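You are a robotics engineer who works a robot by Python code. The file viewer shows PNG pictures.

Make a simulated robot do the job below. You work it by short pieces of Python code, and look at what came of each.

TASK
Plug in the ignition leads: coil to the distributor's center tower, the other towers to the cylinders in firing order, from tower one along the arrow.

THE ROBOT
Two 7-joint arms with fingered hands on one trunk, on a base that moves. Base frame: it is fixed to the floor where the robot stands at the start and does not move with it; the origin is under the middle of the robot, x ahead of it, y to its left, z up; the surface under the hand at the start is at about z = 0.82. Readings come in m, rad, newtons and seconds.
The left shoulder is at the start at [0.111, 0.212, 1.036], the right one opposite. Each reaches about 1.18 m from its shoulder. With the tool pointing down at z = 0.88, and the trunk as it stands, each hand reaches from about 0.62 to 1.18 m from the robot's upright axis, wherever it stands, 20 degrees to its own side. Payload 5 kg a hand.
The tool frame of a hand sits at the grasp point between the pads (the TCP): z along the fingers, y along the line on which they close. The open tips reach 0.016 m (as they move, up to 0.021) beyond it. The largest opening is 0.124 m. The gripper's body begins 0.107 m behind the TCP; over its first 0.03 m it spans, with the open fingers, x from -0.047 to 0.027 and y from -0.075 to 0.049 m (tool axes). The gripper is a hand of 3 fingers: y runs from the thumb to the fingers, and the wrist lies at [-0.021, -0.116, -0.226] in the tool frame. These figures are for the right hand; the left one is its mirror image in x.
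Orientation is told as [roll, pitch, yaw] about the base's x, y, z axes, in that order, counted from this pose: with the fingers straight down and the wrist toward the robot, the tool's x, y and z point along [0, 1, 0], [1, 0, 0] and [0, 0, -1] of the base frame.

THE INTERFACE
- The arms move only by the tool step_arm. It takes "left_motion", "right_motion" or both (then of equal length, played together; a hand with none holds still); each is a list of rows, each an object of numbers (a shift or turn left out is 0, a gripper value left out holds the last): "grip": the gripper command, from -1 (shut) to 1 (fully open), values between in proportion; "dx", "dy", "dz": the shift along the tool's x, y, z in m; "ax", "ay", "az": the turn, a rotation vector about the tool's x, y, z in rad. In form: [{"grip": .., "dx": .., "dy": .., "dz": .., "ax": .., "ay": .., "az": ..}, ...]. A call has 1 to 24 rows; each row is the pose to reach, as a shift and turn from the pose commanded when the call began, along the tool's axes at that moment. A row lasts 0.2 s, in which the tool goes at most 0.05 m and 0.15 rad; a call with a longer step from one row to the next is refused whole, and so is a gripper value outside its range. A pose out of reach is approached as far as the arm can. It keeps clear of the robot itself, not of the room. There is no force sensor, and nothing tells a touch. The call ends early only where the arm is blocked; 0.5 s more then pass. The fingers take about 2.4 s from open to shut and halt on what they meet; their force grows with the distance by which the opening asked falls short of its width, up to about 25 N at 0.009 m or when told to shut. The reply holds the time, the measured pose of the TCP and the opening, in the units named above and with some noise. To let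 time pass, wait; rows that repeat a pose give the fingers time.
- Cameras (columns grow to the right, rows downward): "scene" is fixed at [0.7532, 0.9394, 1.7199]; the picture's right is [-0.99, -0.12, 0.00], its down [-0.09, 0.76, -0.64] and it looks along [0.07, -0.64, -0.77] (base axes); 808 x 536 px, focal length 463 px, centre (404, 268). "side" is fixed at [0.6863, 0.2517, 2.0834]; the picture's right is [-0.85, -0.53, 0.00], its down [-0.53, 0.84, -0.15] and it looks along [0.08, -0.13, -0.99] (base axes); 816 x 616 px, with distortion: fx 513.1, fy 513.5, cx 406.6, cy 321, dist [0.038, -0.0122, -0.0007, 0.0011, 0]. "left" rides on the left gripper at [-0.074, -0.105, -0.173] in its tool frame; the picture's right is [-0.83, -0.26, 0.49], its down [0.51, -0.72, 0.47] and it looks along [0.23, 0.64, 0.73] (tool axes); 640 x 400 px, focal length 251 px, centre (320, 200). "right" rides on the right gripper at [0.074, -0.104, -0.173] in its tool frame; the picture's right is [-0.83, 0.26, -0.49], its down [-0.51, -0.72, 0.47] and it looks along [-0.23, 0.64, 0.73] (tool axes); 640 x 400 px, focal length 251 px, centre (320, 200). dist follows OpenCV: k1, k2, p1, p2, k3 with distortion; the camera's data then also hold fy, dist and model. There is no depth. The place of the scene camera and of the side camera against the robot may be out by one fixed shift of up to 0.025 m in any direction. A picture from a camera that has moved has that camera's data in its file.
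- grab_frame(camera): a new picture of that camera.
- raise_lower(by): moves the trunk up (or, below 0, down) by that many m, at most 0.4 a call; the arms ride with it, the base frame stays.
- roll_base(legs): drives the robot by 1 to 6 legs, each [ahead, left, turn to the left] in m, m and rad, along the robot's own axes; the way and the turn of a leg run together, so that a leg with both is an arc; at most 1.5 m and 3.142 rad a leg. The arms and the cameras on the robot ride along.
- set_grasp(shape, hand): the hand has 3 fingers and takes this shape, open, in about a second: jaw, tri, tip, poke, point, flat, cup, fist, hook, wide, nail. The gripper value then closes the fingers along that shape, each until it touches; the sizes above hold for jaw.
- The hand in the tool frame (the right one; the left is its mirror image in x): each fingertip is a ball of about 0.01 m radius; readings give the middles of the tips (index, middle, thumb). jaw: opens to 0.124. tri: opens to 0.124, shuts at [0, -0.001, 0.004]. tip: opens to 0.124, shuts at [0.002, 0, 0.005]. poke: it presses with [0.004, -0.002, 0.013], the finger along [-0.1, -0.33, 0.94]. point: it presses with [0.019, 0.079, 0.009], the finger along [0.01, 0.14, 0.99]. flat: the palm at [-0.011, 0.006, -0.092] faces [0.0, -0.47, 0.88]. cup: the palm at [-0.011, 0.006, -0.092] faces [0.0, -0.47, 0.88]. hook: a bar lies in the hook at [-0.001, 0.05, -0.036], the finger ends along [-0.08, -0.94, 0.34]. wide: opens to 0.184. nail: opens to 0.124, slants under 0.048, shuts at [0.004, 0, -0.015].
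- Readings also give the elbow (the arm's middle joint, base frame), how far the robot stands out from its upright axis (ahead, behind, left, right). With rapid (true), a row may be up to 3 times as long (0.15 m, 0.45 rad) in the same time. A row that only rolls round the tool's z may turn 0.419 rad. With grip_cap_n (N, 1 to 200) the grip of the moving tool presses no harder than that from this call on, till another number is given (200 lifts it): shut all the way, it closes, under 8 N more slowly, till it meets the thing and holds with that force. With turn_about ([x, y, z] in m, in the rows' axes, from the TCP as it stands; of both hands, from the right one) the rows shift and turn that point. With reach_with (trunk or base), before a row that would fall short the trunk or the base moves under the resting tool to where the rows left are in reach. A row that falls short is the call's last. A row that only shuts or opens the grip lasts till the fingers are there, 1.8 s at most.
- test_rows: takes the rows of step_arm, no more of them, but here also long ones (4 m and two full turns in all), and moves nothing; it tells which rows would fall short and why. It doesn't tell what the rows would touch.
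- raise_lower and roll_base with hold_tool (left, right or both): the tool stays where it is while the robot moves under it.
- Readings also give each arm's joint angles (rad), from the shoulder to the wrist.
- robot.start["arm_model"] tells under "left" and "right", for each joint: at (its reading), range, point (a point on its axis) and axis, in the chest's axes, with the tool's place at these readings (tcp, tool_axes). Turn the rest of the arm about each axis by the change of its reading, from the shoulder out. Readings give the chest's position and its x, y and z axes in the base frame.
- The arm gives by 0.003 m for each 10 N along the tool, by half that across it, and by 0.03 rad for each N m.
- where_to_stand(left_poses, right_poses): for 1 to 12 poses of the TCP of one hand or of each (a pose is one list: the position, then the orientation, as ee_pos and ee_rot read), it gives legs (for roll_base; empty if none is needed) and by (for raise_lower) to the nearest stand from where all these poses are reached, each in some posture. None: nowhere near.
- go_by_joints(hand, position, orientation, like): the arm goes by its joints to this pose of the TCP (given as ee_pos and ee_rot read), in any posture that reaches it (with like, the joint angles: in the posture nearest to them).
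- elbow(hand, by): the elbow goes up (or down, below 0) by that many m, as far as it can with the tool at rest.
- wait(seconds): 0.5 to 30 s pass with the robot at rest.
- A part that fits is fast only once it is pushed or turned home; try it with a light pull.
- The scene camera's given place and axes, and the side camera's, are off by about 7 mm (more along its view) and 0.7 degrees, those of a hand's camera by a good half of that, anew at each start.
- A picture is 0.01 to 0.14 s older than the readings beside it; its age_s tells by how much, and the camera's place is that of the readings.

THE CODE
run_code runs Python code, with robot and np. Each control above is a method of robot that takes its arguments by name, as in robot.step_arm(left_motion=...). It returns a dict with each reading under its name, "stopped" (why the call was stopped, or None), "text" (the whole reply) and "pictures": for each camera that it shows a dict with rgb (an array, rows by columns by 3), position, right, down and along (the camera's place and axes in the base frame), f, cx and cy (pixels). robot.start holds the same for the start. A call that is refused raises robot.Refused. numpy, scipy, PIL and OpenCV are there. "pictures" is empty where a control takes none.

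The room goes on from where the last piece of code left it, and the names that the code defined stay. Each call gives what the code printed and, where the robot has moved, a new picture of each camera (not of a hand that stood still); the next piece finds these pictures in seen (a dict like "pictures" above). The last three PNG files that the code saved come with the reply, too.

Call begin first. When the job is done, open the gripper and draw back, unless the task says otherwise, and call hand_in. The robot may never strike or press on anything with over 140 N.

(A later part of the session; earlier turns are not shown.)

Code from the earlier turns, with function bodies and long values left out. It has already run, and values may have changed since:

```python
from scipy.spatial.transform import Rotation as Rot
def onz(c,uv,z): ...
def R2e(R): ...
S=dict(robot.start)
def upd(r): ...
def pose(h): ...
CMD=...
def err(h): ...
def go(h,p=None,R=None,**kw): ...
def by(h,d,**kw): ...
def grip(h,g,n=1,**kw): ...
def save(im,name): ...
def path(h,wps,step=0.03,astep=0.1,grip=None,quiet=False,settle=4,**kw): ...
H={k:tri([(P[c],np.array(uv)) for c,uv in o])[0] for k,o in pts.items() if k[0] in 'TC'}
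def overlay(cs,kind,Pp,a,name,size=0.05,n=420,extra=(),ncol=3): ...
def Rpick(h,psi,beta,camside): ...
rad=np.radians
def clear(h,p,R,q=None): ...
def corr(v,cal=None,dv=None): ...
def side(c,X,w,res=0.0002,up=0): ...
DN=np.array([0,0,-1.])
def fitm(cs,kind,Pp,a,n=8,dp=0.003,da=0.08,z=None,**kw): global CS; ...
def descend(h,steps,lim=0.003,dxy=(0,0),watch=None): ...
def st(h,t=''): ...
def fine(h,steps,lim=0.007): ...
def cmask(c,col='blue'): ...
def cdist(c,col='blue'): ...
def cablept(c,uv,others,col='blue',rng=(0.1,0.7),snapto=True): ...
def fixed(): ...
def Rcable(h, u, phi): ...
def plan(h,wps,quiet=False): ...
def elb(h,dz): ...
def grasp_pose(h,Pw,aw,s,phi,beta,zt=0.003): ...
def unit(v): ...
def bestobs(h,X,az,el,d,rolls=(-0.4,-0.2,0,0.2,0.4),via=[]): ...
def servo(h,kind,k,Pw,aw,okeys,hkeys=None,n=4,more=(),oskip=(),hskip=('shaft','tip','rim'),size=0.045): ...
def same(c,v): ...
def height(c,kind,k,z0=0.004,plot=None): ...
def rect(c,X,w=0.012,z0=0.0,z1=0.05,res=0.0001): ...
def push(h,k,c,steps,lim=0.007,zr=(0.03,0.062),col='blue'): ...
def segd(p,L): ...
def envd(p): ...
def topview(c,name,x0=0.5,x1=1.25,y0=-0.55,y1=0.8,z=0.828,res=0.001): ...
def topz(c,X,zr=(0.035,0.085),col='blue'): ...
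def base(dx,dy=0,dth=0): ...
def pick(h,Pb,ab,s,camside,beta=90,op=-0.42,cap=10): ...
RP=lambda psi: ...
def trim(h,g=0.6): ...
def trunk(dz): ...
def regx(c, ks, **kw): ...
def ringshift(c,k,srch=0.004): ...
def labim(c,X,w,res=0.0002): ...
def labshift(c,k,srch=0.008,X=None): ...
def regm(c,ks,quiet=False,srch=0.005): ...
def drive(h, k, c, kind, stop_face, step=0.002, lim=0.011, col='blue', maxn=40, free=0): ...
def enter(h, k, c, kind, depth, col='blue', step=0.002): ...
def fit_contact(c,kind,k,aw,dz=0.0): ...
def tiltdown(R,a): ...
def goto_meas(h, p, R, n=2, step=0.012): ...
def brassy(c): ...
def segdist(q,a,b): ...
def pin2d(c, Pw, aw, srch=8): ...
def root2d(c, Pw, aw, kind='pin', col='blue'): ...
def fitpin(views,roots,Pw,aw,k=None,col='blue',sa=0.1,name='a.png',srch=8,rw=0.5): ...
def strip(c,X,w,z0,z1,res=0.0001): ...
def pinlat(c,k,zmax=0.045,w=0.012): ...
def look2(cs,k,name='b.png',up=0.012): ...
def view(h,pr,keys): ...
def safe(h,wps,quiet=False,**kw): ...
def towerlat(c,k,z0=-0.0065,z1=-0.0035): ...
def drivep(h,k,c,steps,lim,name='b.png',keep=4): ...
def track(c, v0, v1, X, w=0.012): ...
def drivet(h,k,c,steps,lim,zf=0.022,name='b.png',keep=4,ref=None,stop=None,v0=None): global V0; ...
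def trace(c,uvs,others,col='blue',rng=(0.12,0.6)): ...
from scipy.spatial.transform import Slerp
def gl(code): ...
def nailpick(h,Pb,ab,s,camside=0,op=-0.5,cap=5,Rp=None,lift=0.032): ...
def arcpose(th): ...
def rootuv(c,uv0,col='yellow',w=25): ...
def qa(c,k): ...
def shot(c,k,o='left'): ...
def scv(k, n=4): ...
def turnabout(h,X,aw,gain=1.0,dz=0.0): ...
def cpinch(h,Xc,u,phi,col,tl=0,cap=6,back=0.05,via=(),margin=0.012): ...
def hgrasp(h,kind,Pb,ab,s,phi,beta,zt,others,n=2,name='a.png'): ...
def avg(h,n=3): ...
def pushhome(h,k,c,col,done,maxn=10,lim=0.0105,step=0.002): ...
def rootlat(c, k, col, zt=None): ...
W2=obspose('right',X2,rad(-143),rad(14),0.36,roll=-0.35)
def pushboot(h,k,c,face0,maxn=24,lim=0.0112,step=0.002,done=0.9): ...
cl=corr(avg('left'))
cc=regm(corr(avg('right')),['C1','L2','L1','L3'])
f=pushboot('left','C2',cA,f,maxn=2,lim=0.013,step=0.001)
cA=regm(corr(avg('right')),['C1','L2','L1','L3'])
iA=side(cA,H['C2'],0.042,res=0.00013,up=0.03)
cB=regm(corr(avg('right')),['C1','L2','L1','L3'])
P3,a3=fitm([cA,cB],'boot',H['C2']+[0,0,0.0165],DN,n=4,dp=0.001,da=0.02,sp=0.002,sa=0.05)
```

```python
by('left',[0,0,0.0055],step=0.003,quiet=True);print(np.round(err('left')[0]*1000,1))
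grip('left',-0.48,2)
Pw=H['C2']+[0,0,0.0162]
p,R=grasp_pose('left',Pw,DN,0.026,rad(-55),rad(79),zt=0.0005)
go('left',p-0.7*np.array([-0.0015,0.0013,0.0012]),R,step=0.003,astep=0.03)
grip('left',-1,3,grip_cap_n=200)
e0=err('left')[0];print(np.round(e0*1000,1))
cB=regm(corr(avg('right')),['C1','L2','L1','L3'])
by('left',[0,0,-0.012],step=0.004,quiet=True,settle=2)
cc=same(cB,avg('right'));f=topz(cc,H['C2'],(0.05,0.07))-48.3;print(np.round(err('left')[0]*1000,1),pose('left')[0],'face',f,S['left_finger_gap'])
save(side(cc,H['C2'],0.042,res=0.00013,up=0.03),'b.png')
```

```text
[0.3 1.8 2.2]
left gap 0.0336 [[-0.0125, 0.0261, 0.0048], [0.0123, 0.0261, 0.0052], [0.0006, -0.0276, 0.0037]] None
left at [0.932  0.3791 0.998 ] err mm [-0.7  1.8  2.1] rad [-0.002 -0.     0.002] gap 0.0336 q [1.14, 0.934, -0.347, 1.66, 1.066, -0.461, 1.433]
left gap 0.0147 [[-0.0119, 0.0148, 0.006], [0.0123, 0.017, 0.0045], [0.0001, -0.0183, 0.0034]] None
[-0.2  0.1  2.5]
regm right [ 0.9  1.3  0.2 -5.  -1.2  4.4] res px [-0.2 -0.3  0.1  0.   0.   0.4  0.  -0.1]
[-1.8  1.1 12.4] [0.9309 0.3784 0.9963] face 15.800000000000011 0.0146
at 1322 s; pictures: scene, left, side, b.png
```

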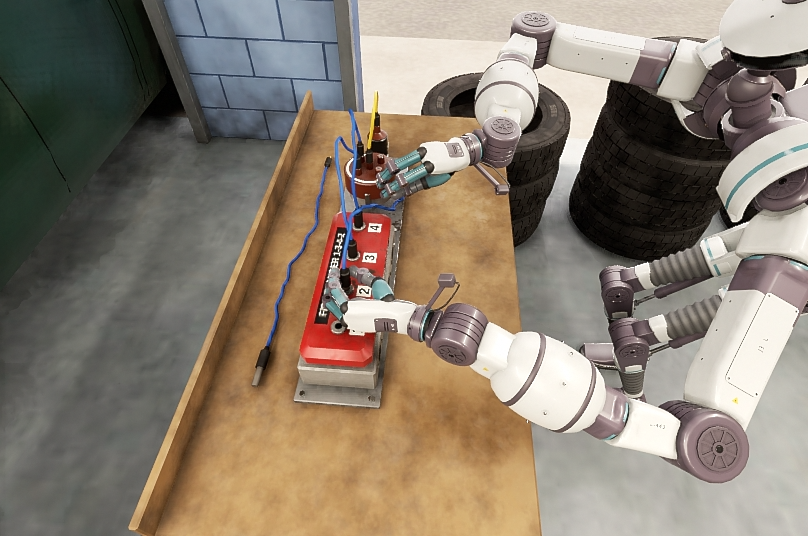

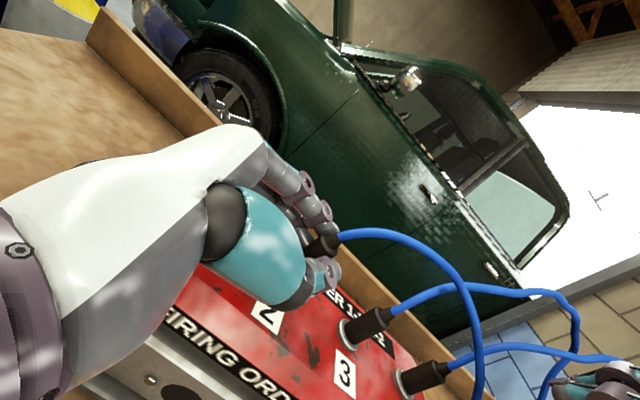

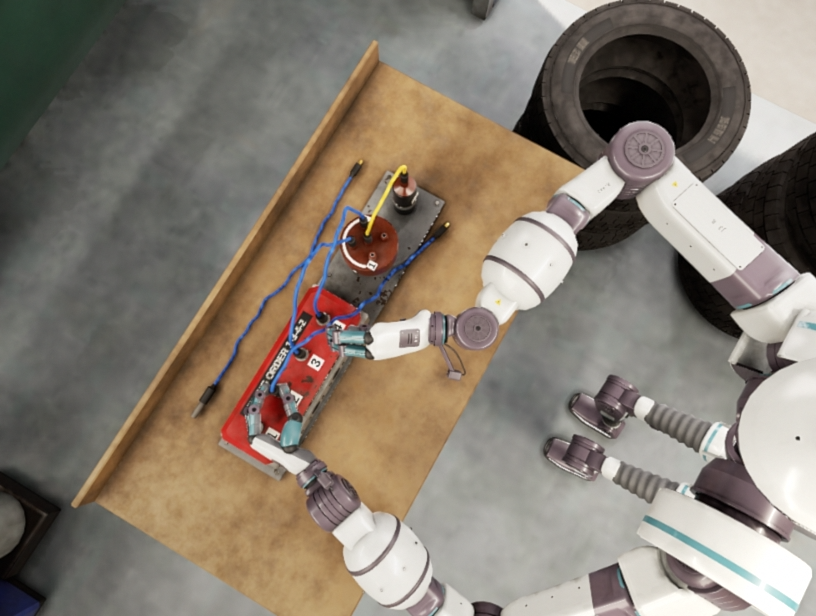

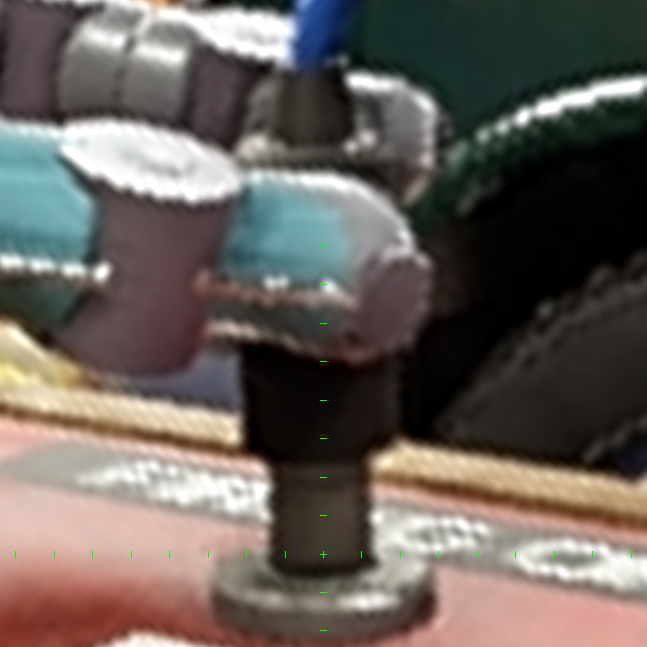

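```python
fw=np.array([np.cos(rad(-50)),np.sin(rad(-50)),0])
by('left',fw*0.0013+[0,0,-0.001],quiet=True,settle=2)
cc=same(cB,avg('right'));f=topz(cc,H['C2'],(0.05,0.07))-48.3;print(np.round(err('left')[0]*1000,1),pose('left')[0],'face',f,rootlat(cc,'C2','blue',zt=f+48.3)[1])
f=pushboot('left','C2',cB,f,maxn=2,lim=0.0145,step=0.0012)
cc=same(cB,avg('right'));save(side(cc,H['C2'],0.042,res=0.00013,up=0.03),'b.png')
```

```text
[-1.1  1.7  8.5] [0.9325 0.378  0.9914] face 10.800000000000011 0.6171686764330668
cmd 0.9817 z 0.9909 [-1.2  1.2  9.2] [-0.003 -0.011  0.003] face 10.0 u 0.5 gap 0.0146
cmd 0.9805 z 0.9906 [-1.8  1.9 10.1] [-0.003 -0.011  0.003] face 9.8 u 0.4 gap 0.0146
at 1325 s; pictures: scene, left, side, b.png
```

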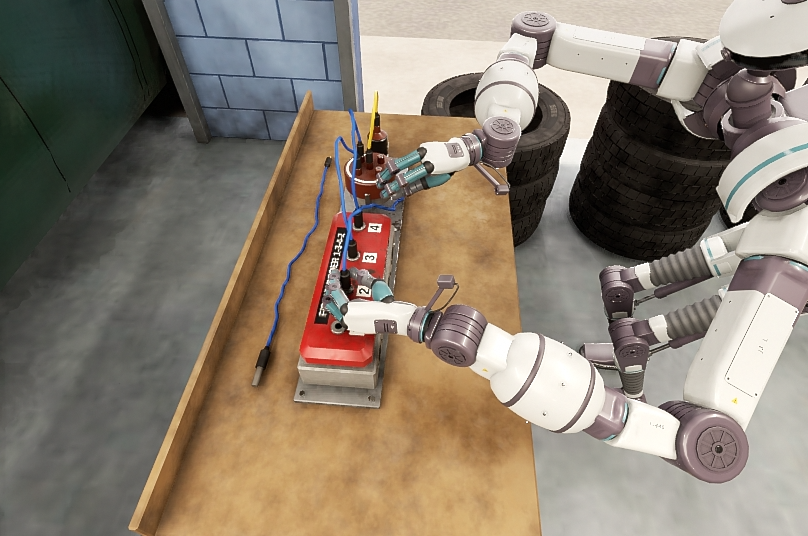

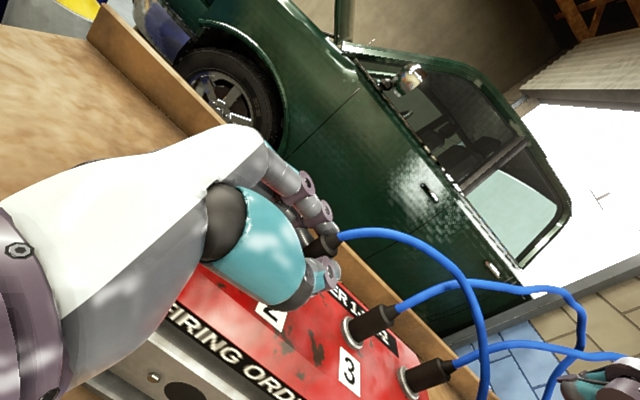

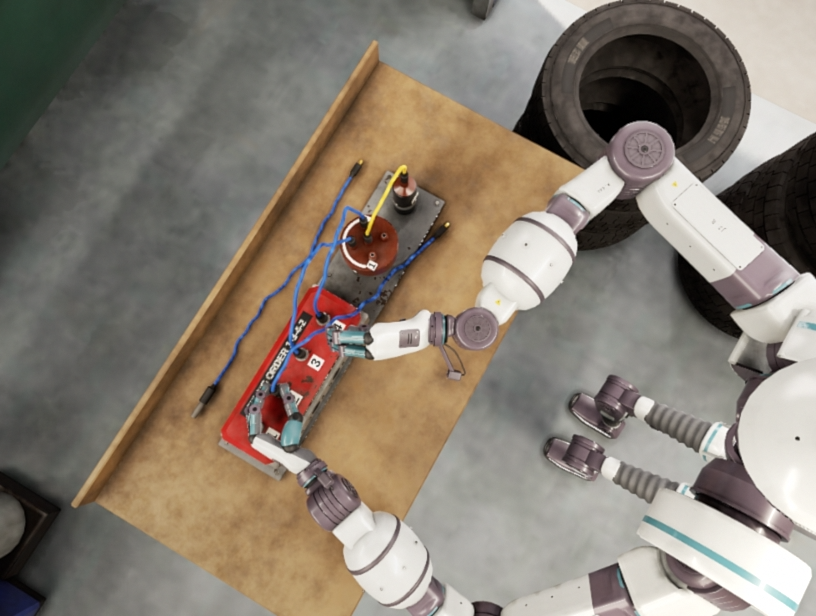

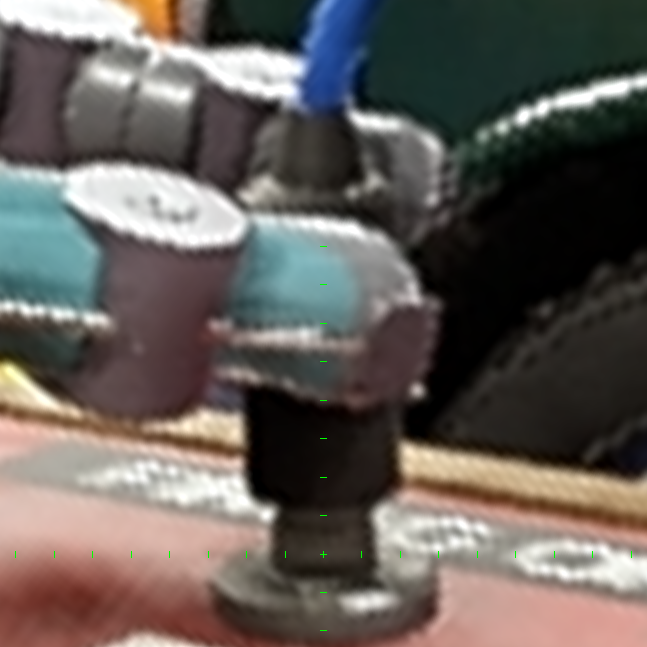

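```python
f=pushboot('left','C2',cB,f,maxn=7,lim=0.0128,step=0.0025,done=0.3)
cc=same(cB,avg('right'));save(side(cc,H['C2'],0.042,res=0.00013,up=0.03),'b.png')
print(clear('left',*pose('left'),S['left_joint angles'])[:3],S['left_elbow'])
```

```text
cmd 0.9780 z 0.9890 [-1.7  1.4 11. ] [-0.003 -0.012  0.003] face 7.8 u -0.3 gap 0.0146
cmd 0.9755 z 0.9854 [-0.7  1.6  9.9] [-0.003 -0.012  0.003] face 5.0 u 0.2 gap 0.0146
cmd 0.9730 z 0.9824 [-1.   2.5  9.4] [-0.003 -0.012  0.003] face 2.1 u -0.4 gap 0.0146
cmd 0.9705 z 0.9822 [-1.3  2.6 11.7] [-0.003 -0.012  0.003] face 0.1 u -0.4 gap 0.0146
[(0.006, 'knuckle', 'engine'), (0.008, 'palm', 'engine'), (0.01, 'fingers', 'engine')] [0.2915, 0.5871, 0.8948]
at 1328 s; pictures: scene, left, side, b.png
```

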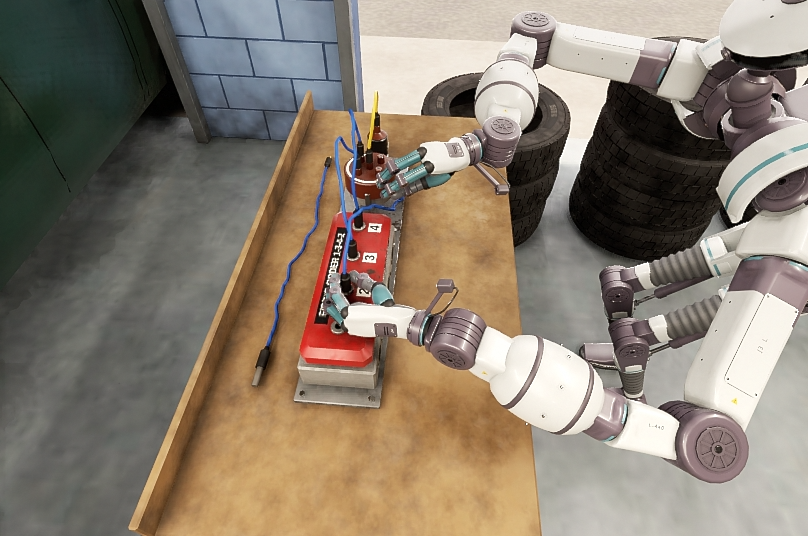

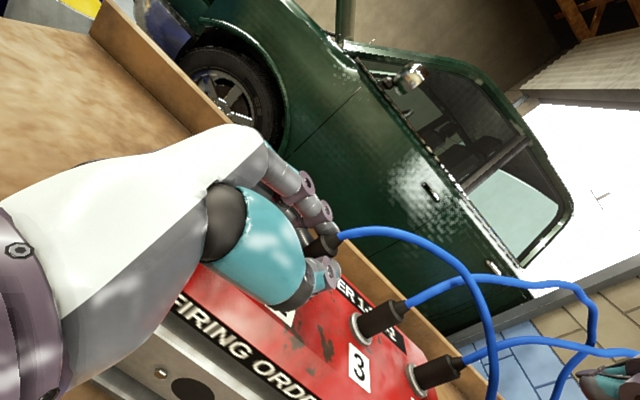

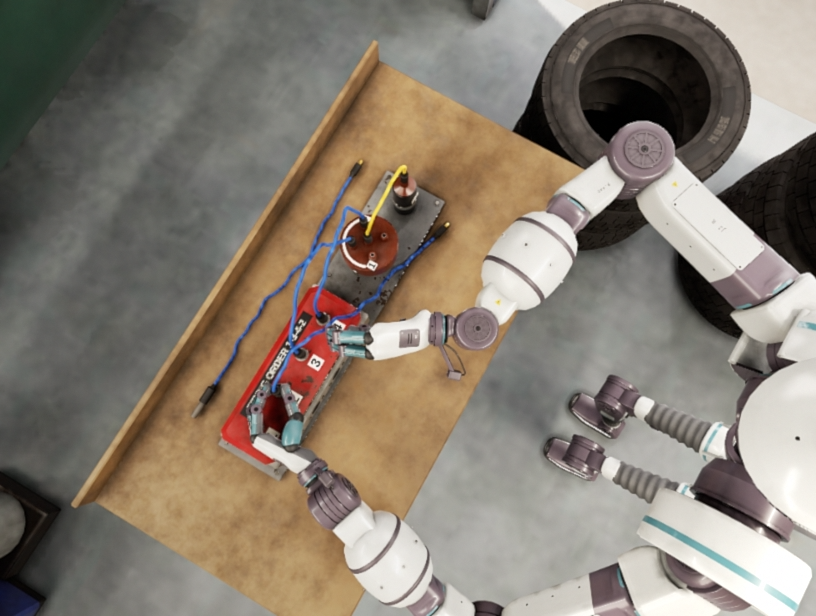

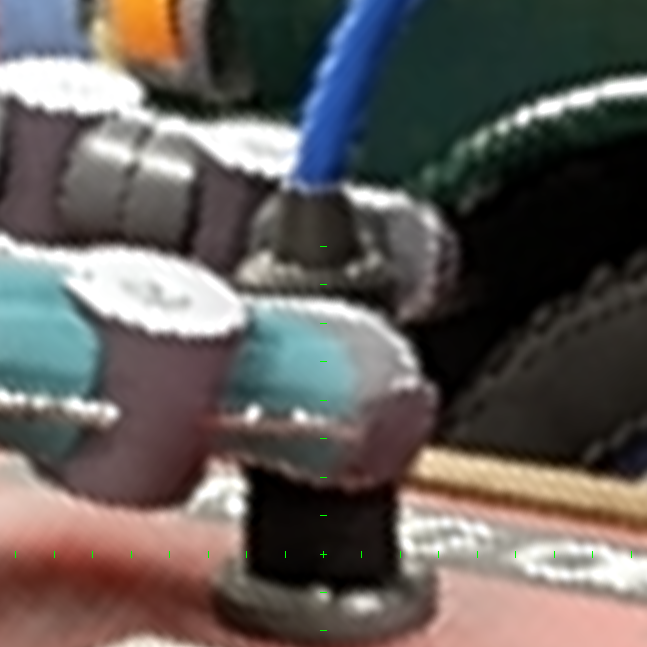

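```python
f=pushboot('left','C2',cB,f,maxn=1,step=0.0015,done=-9)
by('left',[0,0,0.0105],step=0.003,quiet=True);print(np.round(err('left')[0]*1000,1))
grip('left',-0.45,2)
R=CMD['left'][1];by('left',-R[:,2]*0.04+[0,0,0.004],step=0.008,quiet=True)
print(safe('left',[(CMD['left'][0]+[-0.10,0.06,0.09],R)],margin=0.004))
robot.wait(seconds=0.5);cB=regm(corr(avg('right')),['C1','L2','L1','L3'])
for k in('C2','C3'):print(k,topz(cB,H[k],(0.04,0.056)))
save(np.hstack([side(cB,H[k],0.035,res=0.00013,up=0.024) for k in('C2','C3')]),'b.png')
```

```text
cmd 0.9690 z 0.9821 [-1.3  2.6 13.1] [-0.004 -0.015  0.003] face -0.4 u -0.6 gap 0.0146
[-0.5  0.9  1.9]
left gap 0.0344 [[-0.012, 0.0267, 0.0052], [0.0116, 0.0267, 0.0045], [-0.0002, -0.0275, 0.0024]] None
plan left ikerr 0.0000 limit (0.66, 4) q [ 0.75  1.41 -0.1   1.85  1.46 -0.26  1.43] [(0.034, 'knuckle', 'engine'), (0.037, 'fingers', 'engine')]
left at [0.8122 0.4705 1.0828] err mm [1.2 2.  1.6] rad [-0.003 -0.002  0.002] gap 0.0346 q [0.766, 1.403, -0.108, 1.85, 1.457, -0.265, 1.433]
True
regm right [ 0.7  0.5 -0.2 -5.6 -0.4  4.2] res px [-0.2 -0.2  0.2  0.1 -0.   0.2 -0.  -0.1]
C2 49.099999999999994
C3 48.800000000000004
at 1337 s; pictures: scene, left, side, b.png
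```

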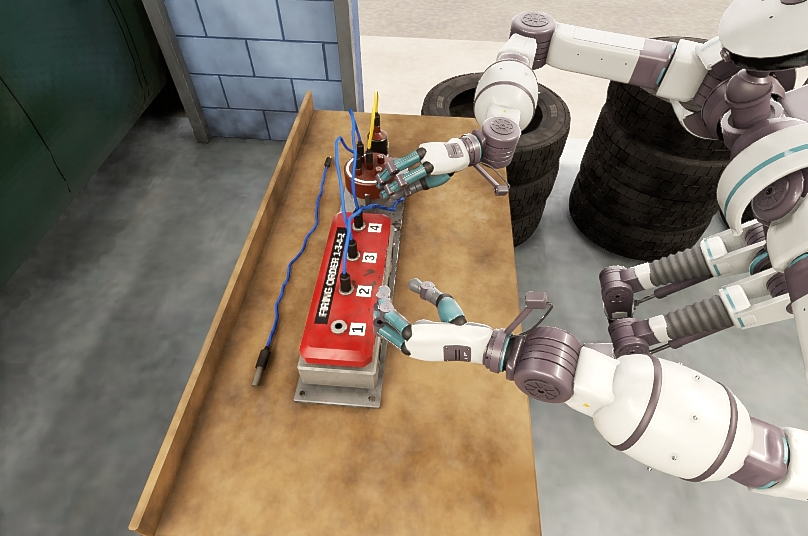

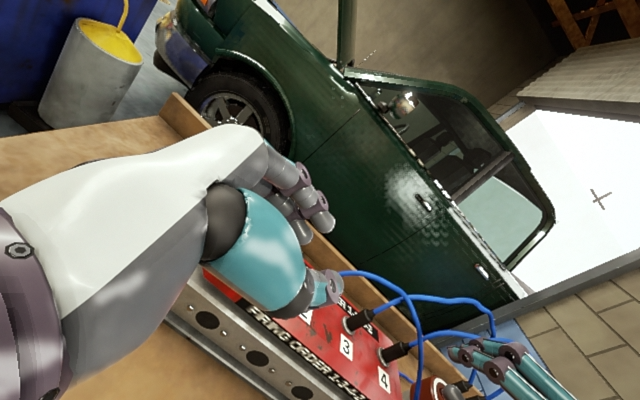

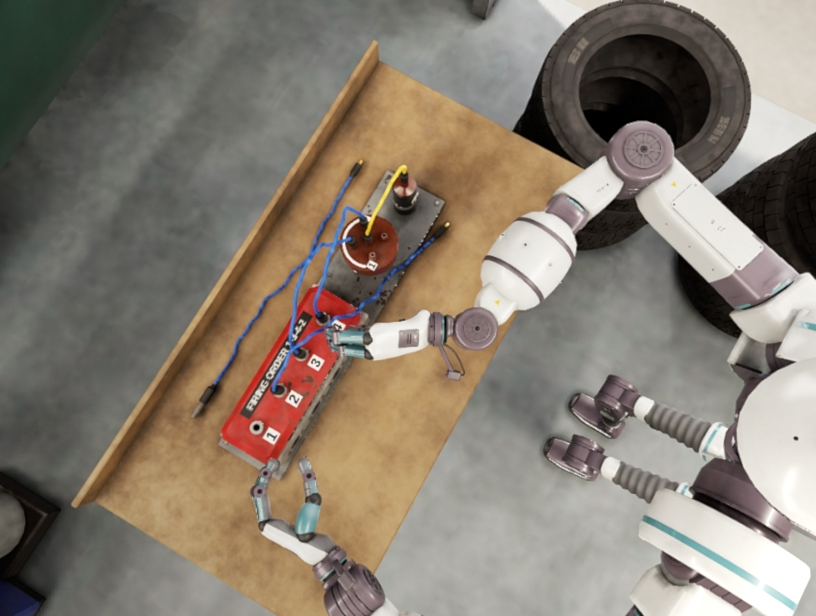

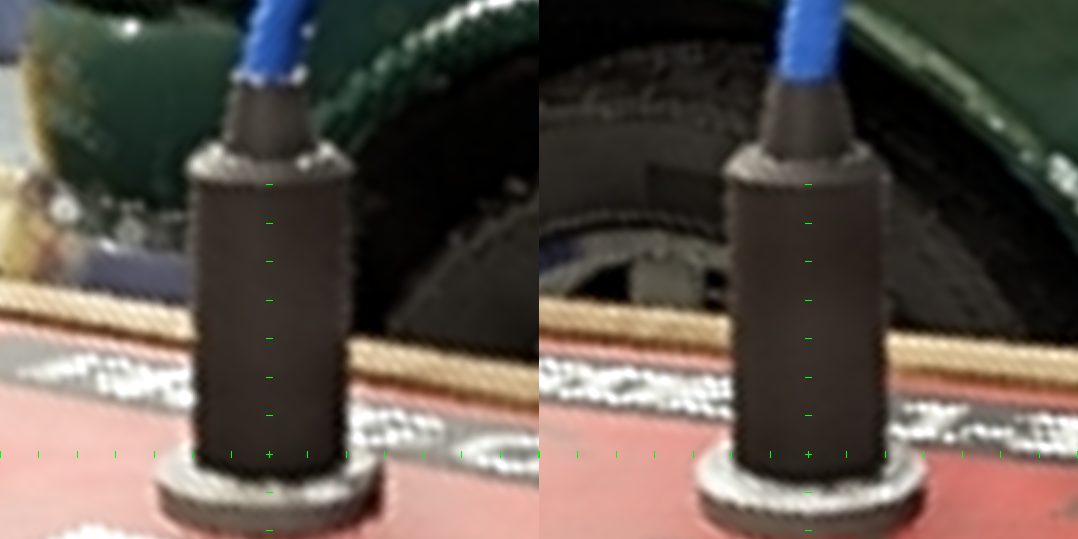

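```python
fx=fixed()
P0=onz(fx[1],np.array([445,227.]),0.8285);P1=onz(fx[1],np.array([436,236.]),0.8285);print(P0,P1)
Pb,ab=fitm(fx,'pin',P0,unit(P0-P1),z=0.8285)
overlay(CS,'pin',Pb,ab,'a.png',0.07)
Rp=Rpick('right',np.arctan2(ab[1],ab[0]),rad(90),0);print(R2e(Rp))
Cc=Pb-ab*0.015
p,R=CMD['right'];Rm=Slerp([0,1],Rot.from_matrix([R,Rp]))(0.5).as_matrix()
print(safe('right',[(p+[-0.08,-0.06,0.0],R),(np.array([0.77,-0.05,1.04]),Rm),(Cc+[-0.03,0,0.17],Rp)]))
r=upd(robot.set_grasp(shape='nail',hand='right'));grip('right',-0.5,2)
print(safe('right',[(Cc+[-0.012,0.0,0.075],Rp)],margin=0.006))
```

```text
[ 0.832  -0.1677  0.8285] [ 0.8391 -0.1356  0.8285]
score 30.9 pin P [ 0.8341 -0.1667  0.8285] a [-0.181  -0.9835  0.0015] sd mm [0.5 0.8 0.4] [0.029 0.011 0.02 ] off []
[-0.      0.     -0.1821]
plan right ikerr 0.0000 limit (0.29, 4) q [ 2.28  0.8  -1.53  1.91  1.07 -1.48  1.29] [(0.055, 'tips', 'cableB'), (0.064, 'knuckle', 'cableY')]
right at [ 0.8069 -0.1531  1.0014] err mm [ 0.1 -1.1  2.9] rad [ 0.004  0.    -0.001] gap 0.0343 q [2.269, 0.803, -1.527, 1.906, 1.068, -1.475, 1.292]
True
right gap 0.0322 [[0.0044, 0.0258, -0.015], [-0.0127, -0.0038, -0.0562], [0.0027, -0.0265, -0.0175]] None
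plan right ikerr 0.0000 limit (0.61, 6) q [ 2.16  0.79 -1.59  1.87  0.94 -1.37  1.34] [(0.028, 'knuckle', 'coil'), (0.034, 'fingers', 'coil')]
right at [ 0.8233 -0.1544  0.9048] err mm [-1.5 -2.4  1.3] rad [ 0.002  0.001 -0.001] gap 0.0325 q [2.159, 0.792, -1.593, 1.876, 0.941, -1.368, 1.339]
True
at 1348 s; pictures: scene, right, side, a.png
```

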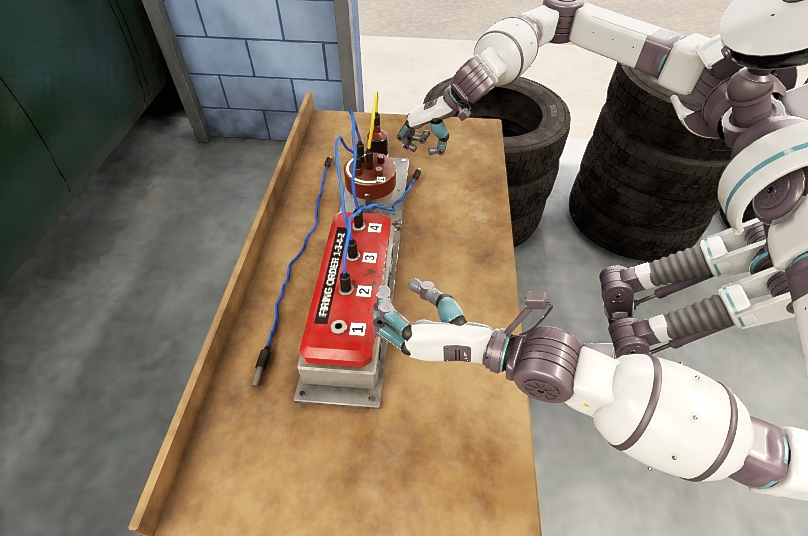

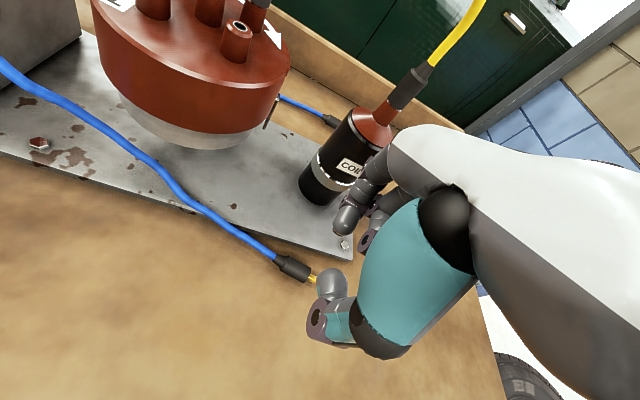

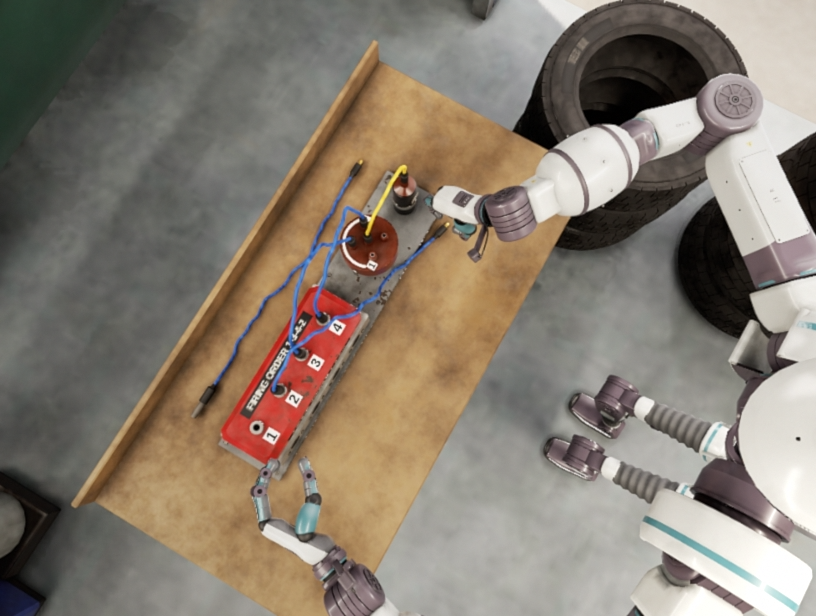

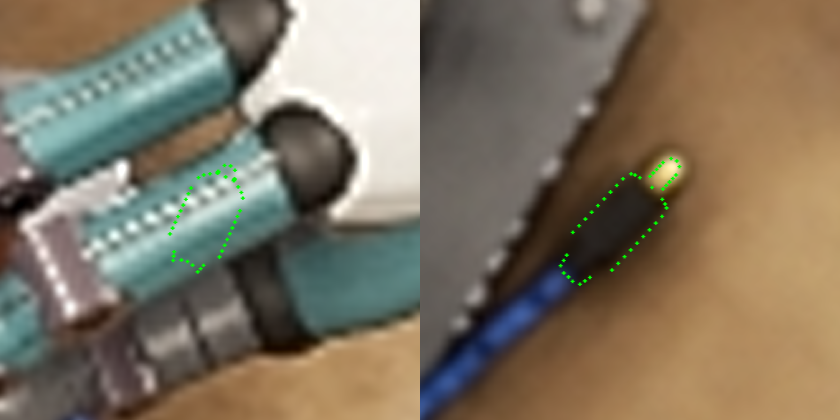

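```python
cr=corr(avg('right'));fx=fixed()
P2,a2=fitm([cr]+[dict(f_,free=0.002) for f_ in fx],'pin',Pb,ab,n=6,dp=0.001,da=0.04)
overlay(CS,'pin',P2,a2,'a.png',0.06)
for uv in[(150,197),(250,229),(345,258)]:print(onz(cr,np.array(uv,float),0.828))
Rp=Rpick('right',np.arctan2(a2[1],a2[0]),rad(90),0)
print(clear('right',np.r_[(P2-a2*0.016)[:2],0.8155],Rp)[:4])
```

```text
score 103.5 pin P [ 0.8349 -0.168   0.8285] a [-0.1789 -0.9834 -0.0295] sd mm [0.8 0.9 2. ] [0.019 0.01  0.04 ] off [[0.6, -0.6, 0.8], [0.7, -1.1, 0.4]]
[ 0.8622 -0.0027  0.828 ]
[ 0.8644 -0.0974  0.828 ]
[ 0.869  -0.2164  0.828 ]
[(-0.02, 'tips', 'table'), (0.005, 'fingers', 'table'), (0.015, 'knuckle', 'coil'), (0.02, 'thumb', 'table')]
at 1348 s; pictures: a.png
```

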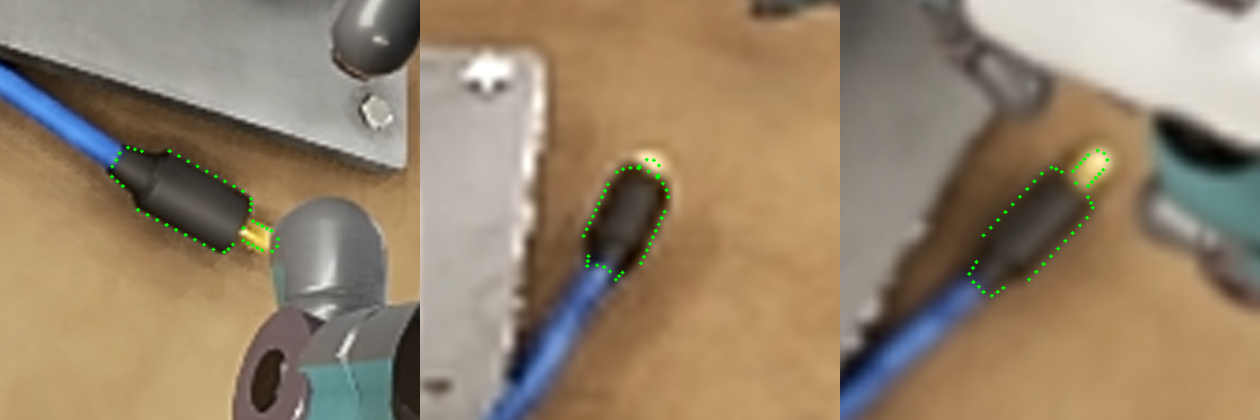

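```python
grip('right',0.0,2);t=np.array(S['right_fingertips'])
ti=t[0];nrm=Rp[:,1];print(nrm)
B0=P2-a2*0.012+nrm*0.0165;B0[2]=0.86
print(B0)
p=B0-Rp@ti
print(safe('right',[(p,Rp)],margin=0.0,step=0.015))
e0=err('right')[0]
for z in(0.846,0.840,0.836,0.8335):
    go('right',np.r_[p[:2]-0.5*e0[:2],p[2]+z-0.86-e0[2]*0.7],Rp,step=0.005,quiet=True,settle=3);e=err('right')[0];print(z,pose('right')[0]+pose('right')[1]@np.array(S['right_fingertips'][0]),np.round(e*1000,1))
    if e[2]-e0[2]>0.002:break
cr=corr(avg('right'));pp,RR=pose('right')
overlay([cr]+fixed(),'pin',P2,a2,'a.png',0.06,extra=[pp+RR@np.array(t) for t in S['right_fingertips']])
```

```text
right gap 0.0618 [[0.0011, 0.0406, -0.0029], [-0.0127, -0.0038, -0.0562], [-0.0003, -0.041, -0.0051]] None
[ 0.9839 -0.1789  0.    ]
[ 0.8533 -0.1591  0.86  ]
plan right ikerr 0.0000 limit (0.61, 4) q [ 2.1   0.8  -1.63  1.9   0.87 -1.34  1.38] [(0.021, 'tips', 'table'), (0.034, 'knuckle', 'coil')]
right at [ 0.8134 -0.1541  0.8581] err mm [ 0.2 -1.2  1. ] rad [ 0.004 -0.002 -0.003] gap 0.0618 q [2.108, 0.801, -1.623, 1.901, 0.876, -1.337, 1.384]
True
0.846 [ 0.8539 -0.1591  0.8475] [ 0.8 -0.5  2.2]
0.84 [ 0.8546 -0.159   0.8415] [ 1.5 -0.4  2.2]
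0.836 [ 0.8519 -0.1584  0.8372] [-1.2  0.2  1.9]
0.8335 [ 0.854  -0.1592  0.8359] [ 0.9 -0.6  3.1]
at 1355 s; pictures: scene, right, side, a.png
```

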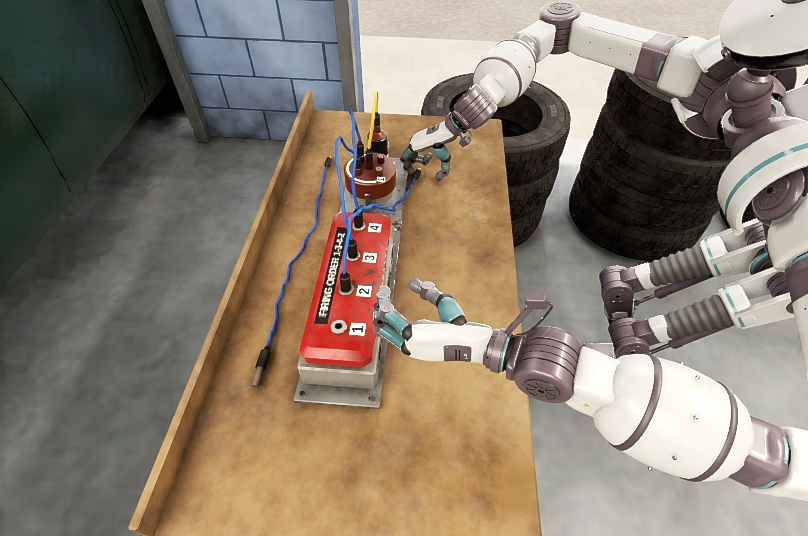

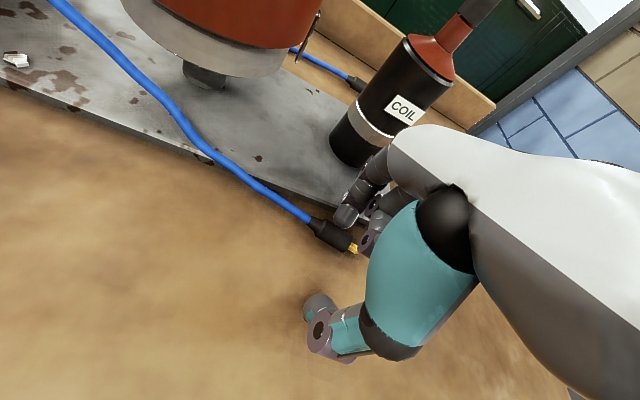

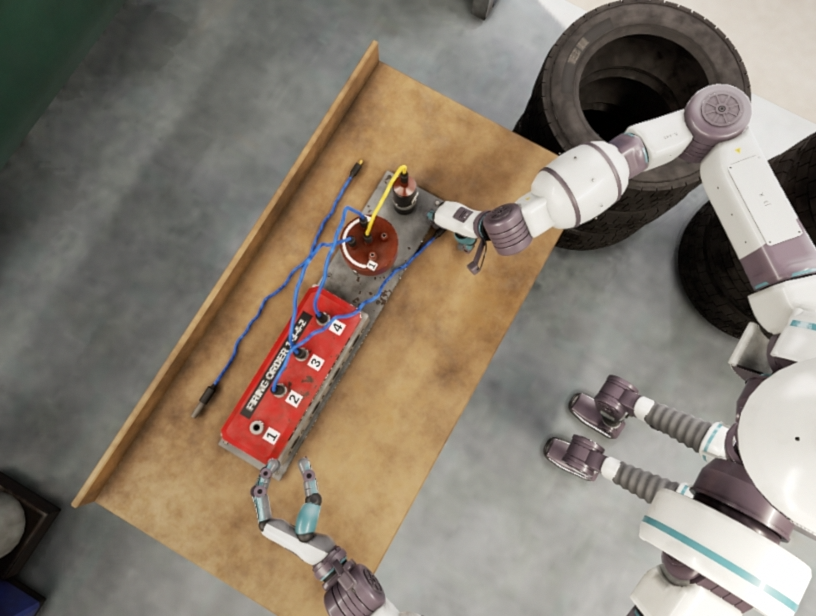

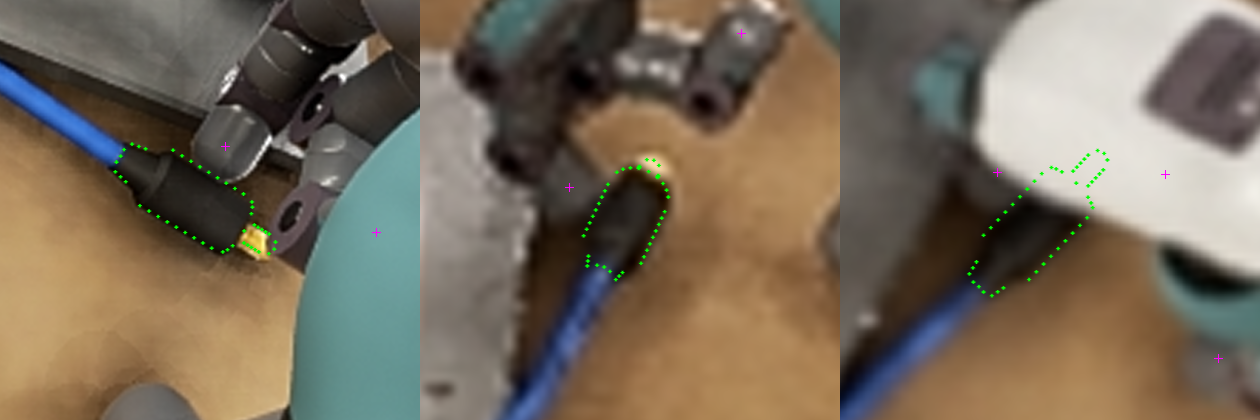

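```python
p=CMD['right'][0]
path('right',[(p-nrm*0.006+[0,0,-0.001],Rp),(p-nrm*0.036+[0,0.006,-0.002],Rp)],step=0.005)
by('right',nrm*0.006+[0,0,0.003],step=0.005,quiet=True)
by('right',[0,0,0.05],step=0.015,quiet=True)
cr=corr(avg('right'));fx=fixed()
P3,a3=fitm([cr]+[dict(f_,free=0.002) for f_ in fx],'pin',P2-nrm*0.035+[0,0.006,0],unit(a2-nrm*0.15),n=10,dp=0.004,da=0.1,z=0.8285)
overlay(CS,'pin',P3,a3,'a.png',0.06)
```

```text
right at [ 0.7791 -0.1399  0.8302] err mm [1.5 0.  2.3] rad [ 0.004 -0.002 -0.003] gap 0.0618 q [2.079, 0.806, -1.658, 1.979, 0.815, -1.353, 1.473]
score 110.3 pin P [ 0.7995 -0.1598  0.8285] a [-0.3438 -0.939  -0.0005] sd mm [0.3 0.3 0.4] [0.013 0.01  0.017] off [[-0.6, -0.6, 0.7], [-1.0, -0.2, -0.0]]
at 1361 s; pictures: scene, right, side, a.png
```

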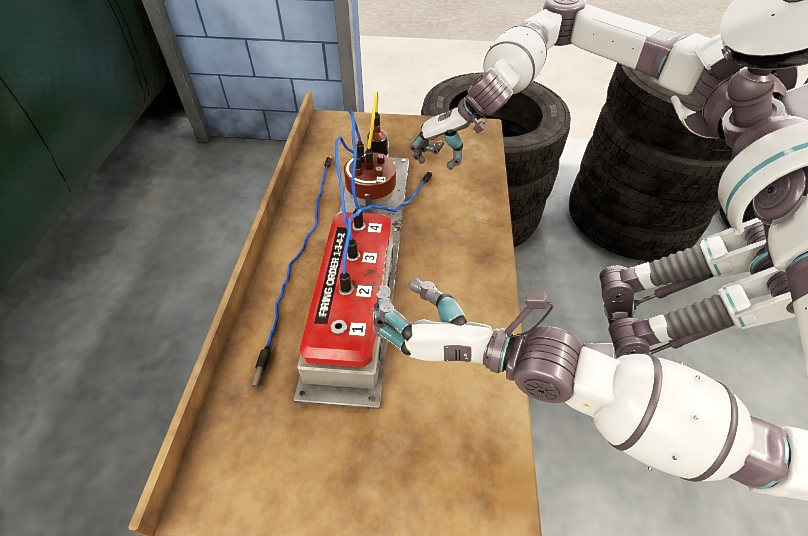

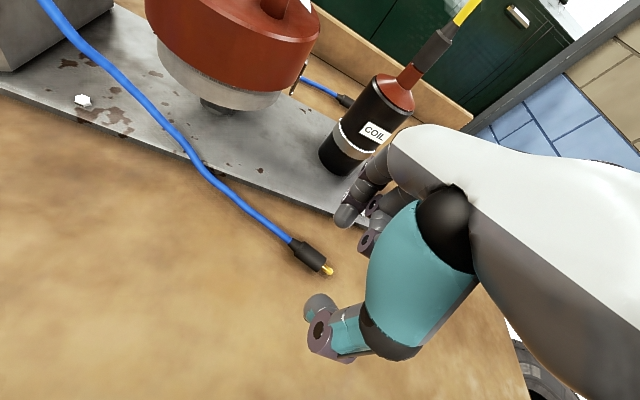

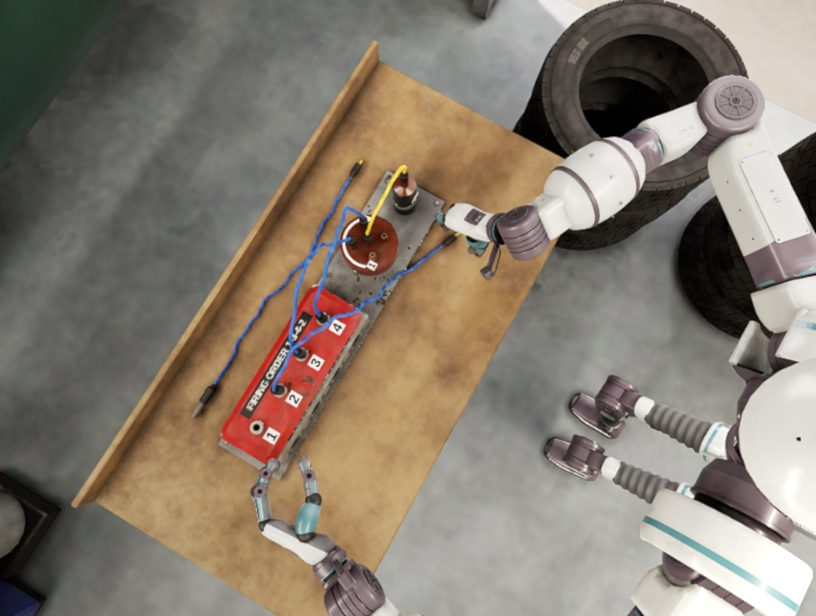

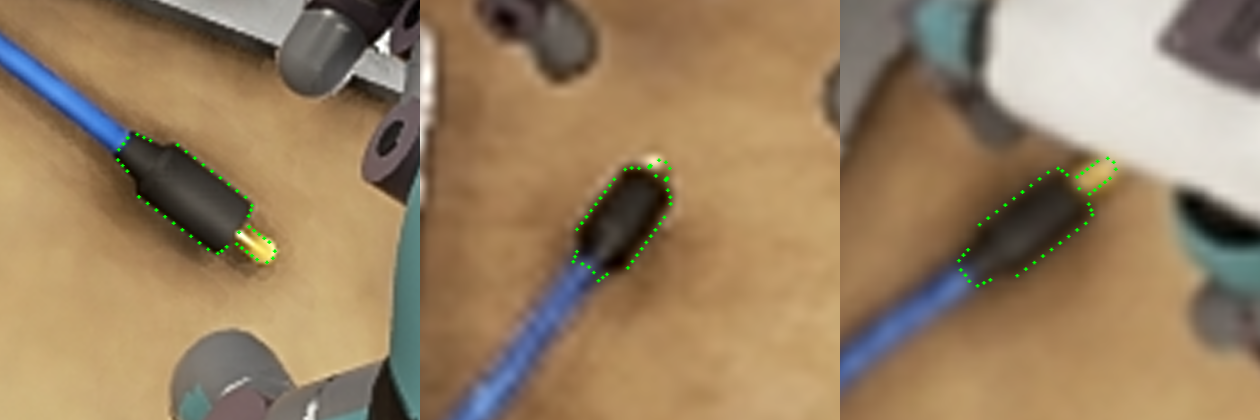

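```python
def nailpick(h,Pb,ab,s,camside=0,op=-0.53,cap=5,lift=0.032):
    Rp=Rpick(h,np.arctan2(ab[1],ab[0]),rad(90),camside)
    grip(h,op,2);t=np.array(S[h+'_fingertips']);mid=(t[0]+t[2])/2;mid[2]=0
    C=Pb-unit([ab[0],ab[1],0])*s-Rp@mid
    if not safe(h,[(np.r_[C[:2],0.850],Rp)],margin=0.004,step=0.02):return False
    C=C-np.r_[err(h)[0][:2]*0.5,0]
    go(h,np.r_[C[:2],0.826],Rp,step=0.008,quiet=True);e0=err(h)[0][2]
    for z in(0.820,0.816,0.8135,0.8115):
        go(h,np.r_[C[:2],z],Rp,quiet=True,settle=3);e=err(h)[0];print('  z',pose(h)[0],np.round(e*1000,1))
        if e[2]-e0>0.0015 and z<0.817:break
    if pose(h)[0][2]>0.8185:print('stands too high');return False
    grip(h,-1,3,grip_cap_n=cap)
    by(h,[0,0,lift],step=0.008,quiet=True);print('lifted, gap',S[h+'_finger_gap'],S[h+'_fingertips'])
    return S[h+'_finger_gap']>0.004
print(nailpick('right',P3,a3,0.016))
cr=corr(avg('right'));fx=fixed();pp,RR=pose('right')
P4,a4=fitm([cr]+[dict(f_,free=0.002) for f_ in fx],'pin',P3+[0,0,0.030],a3,n=6,dp=0.002,da=0.08)
overlay(CS,'pin',P4,a4,'a.png',0.06,extra=[pp+RR@np.array(t) for t in S['right_fingertips']]);print(RR.T@(P4-pp),RR.T@a4)
```

```text
right gap 0.0299 [[0.0034, 0.025, -0.0139], [-0.0129, -0.0042, -0.0574], [0.0032, -0.026, -0.0171]] None
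plan right ikerr 0.0000 limit (0.55, 6) q [ 2.1   0.76 -1.64  1.91  0.85 -1.46  1.57] [(0.014, 'tips', 'table'), (0.038, 'fingers', 'cableB')]
right at [ 0.8043 -0.149   0.8511] err mm [-0.1 -1.   1.1] rad [ 0.004 -0.001 -0.   ] gap 0.0297 q [2.089, 0.759, -1.623, 1.904, 0.846, -1.464, 1.56]
  z [ 0.8048 -0.1492  0.8223] [ 0.4 -1.7  2.3]
  z [ 0.8039 -0.1486  0.8189] [-0.5 -1.1  2.9]
stands too high
False
score 39.5 pin P [ 0.7974 -0.1564  0.8682] a [-0.2277 -0.9721 -0.0553] sd mm [1.4 3.3 2.1] [0.054 0.017 0.091] off [[-1.4, 0.9, -1.3], [1.1, -0.8, 0.4]]
[-0.0094 -0.0034 -0.0493] [-0.9914  0.1204  0.0514]
at 1368 s; pictures: scene, right, side, a.png
```

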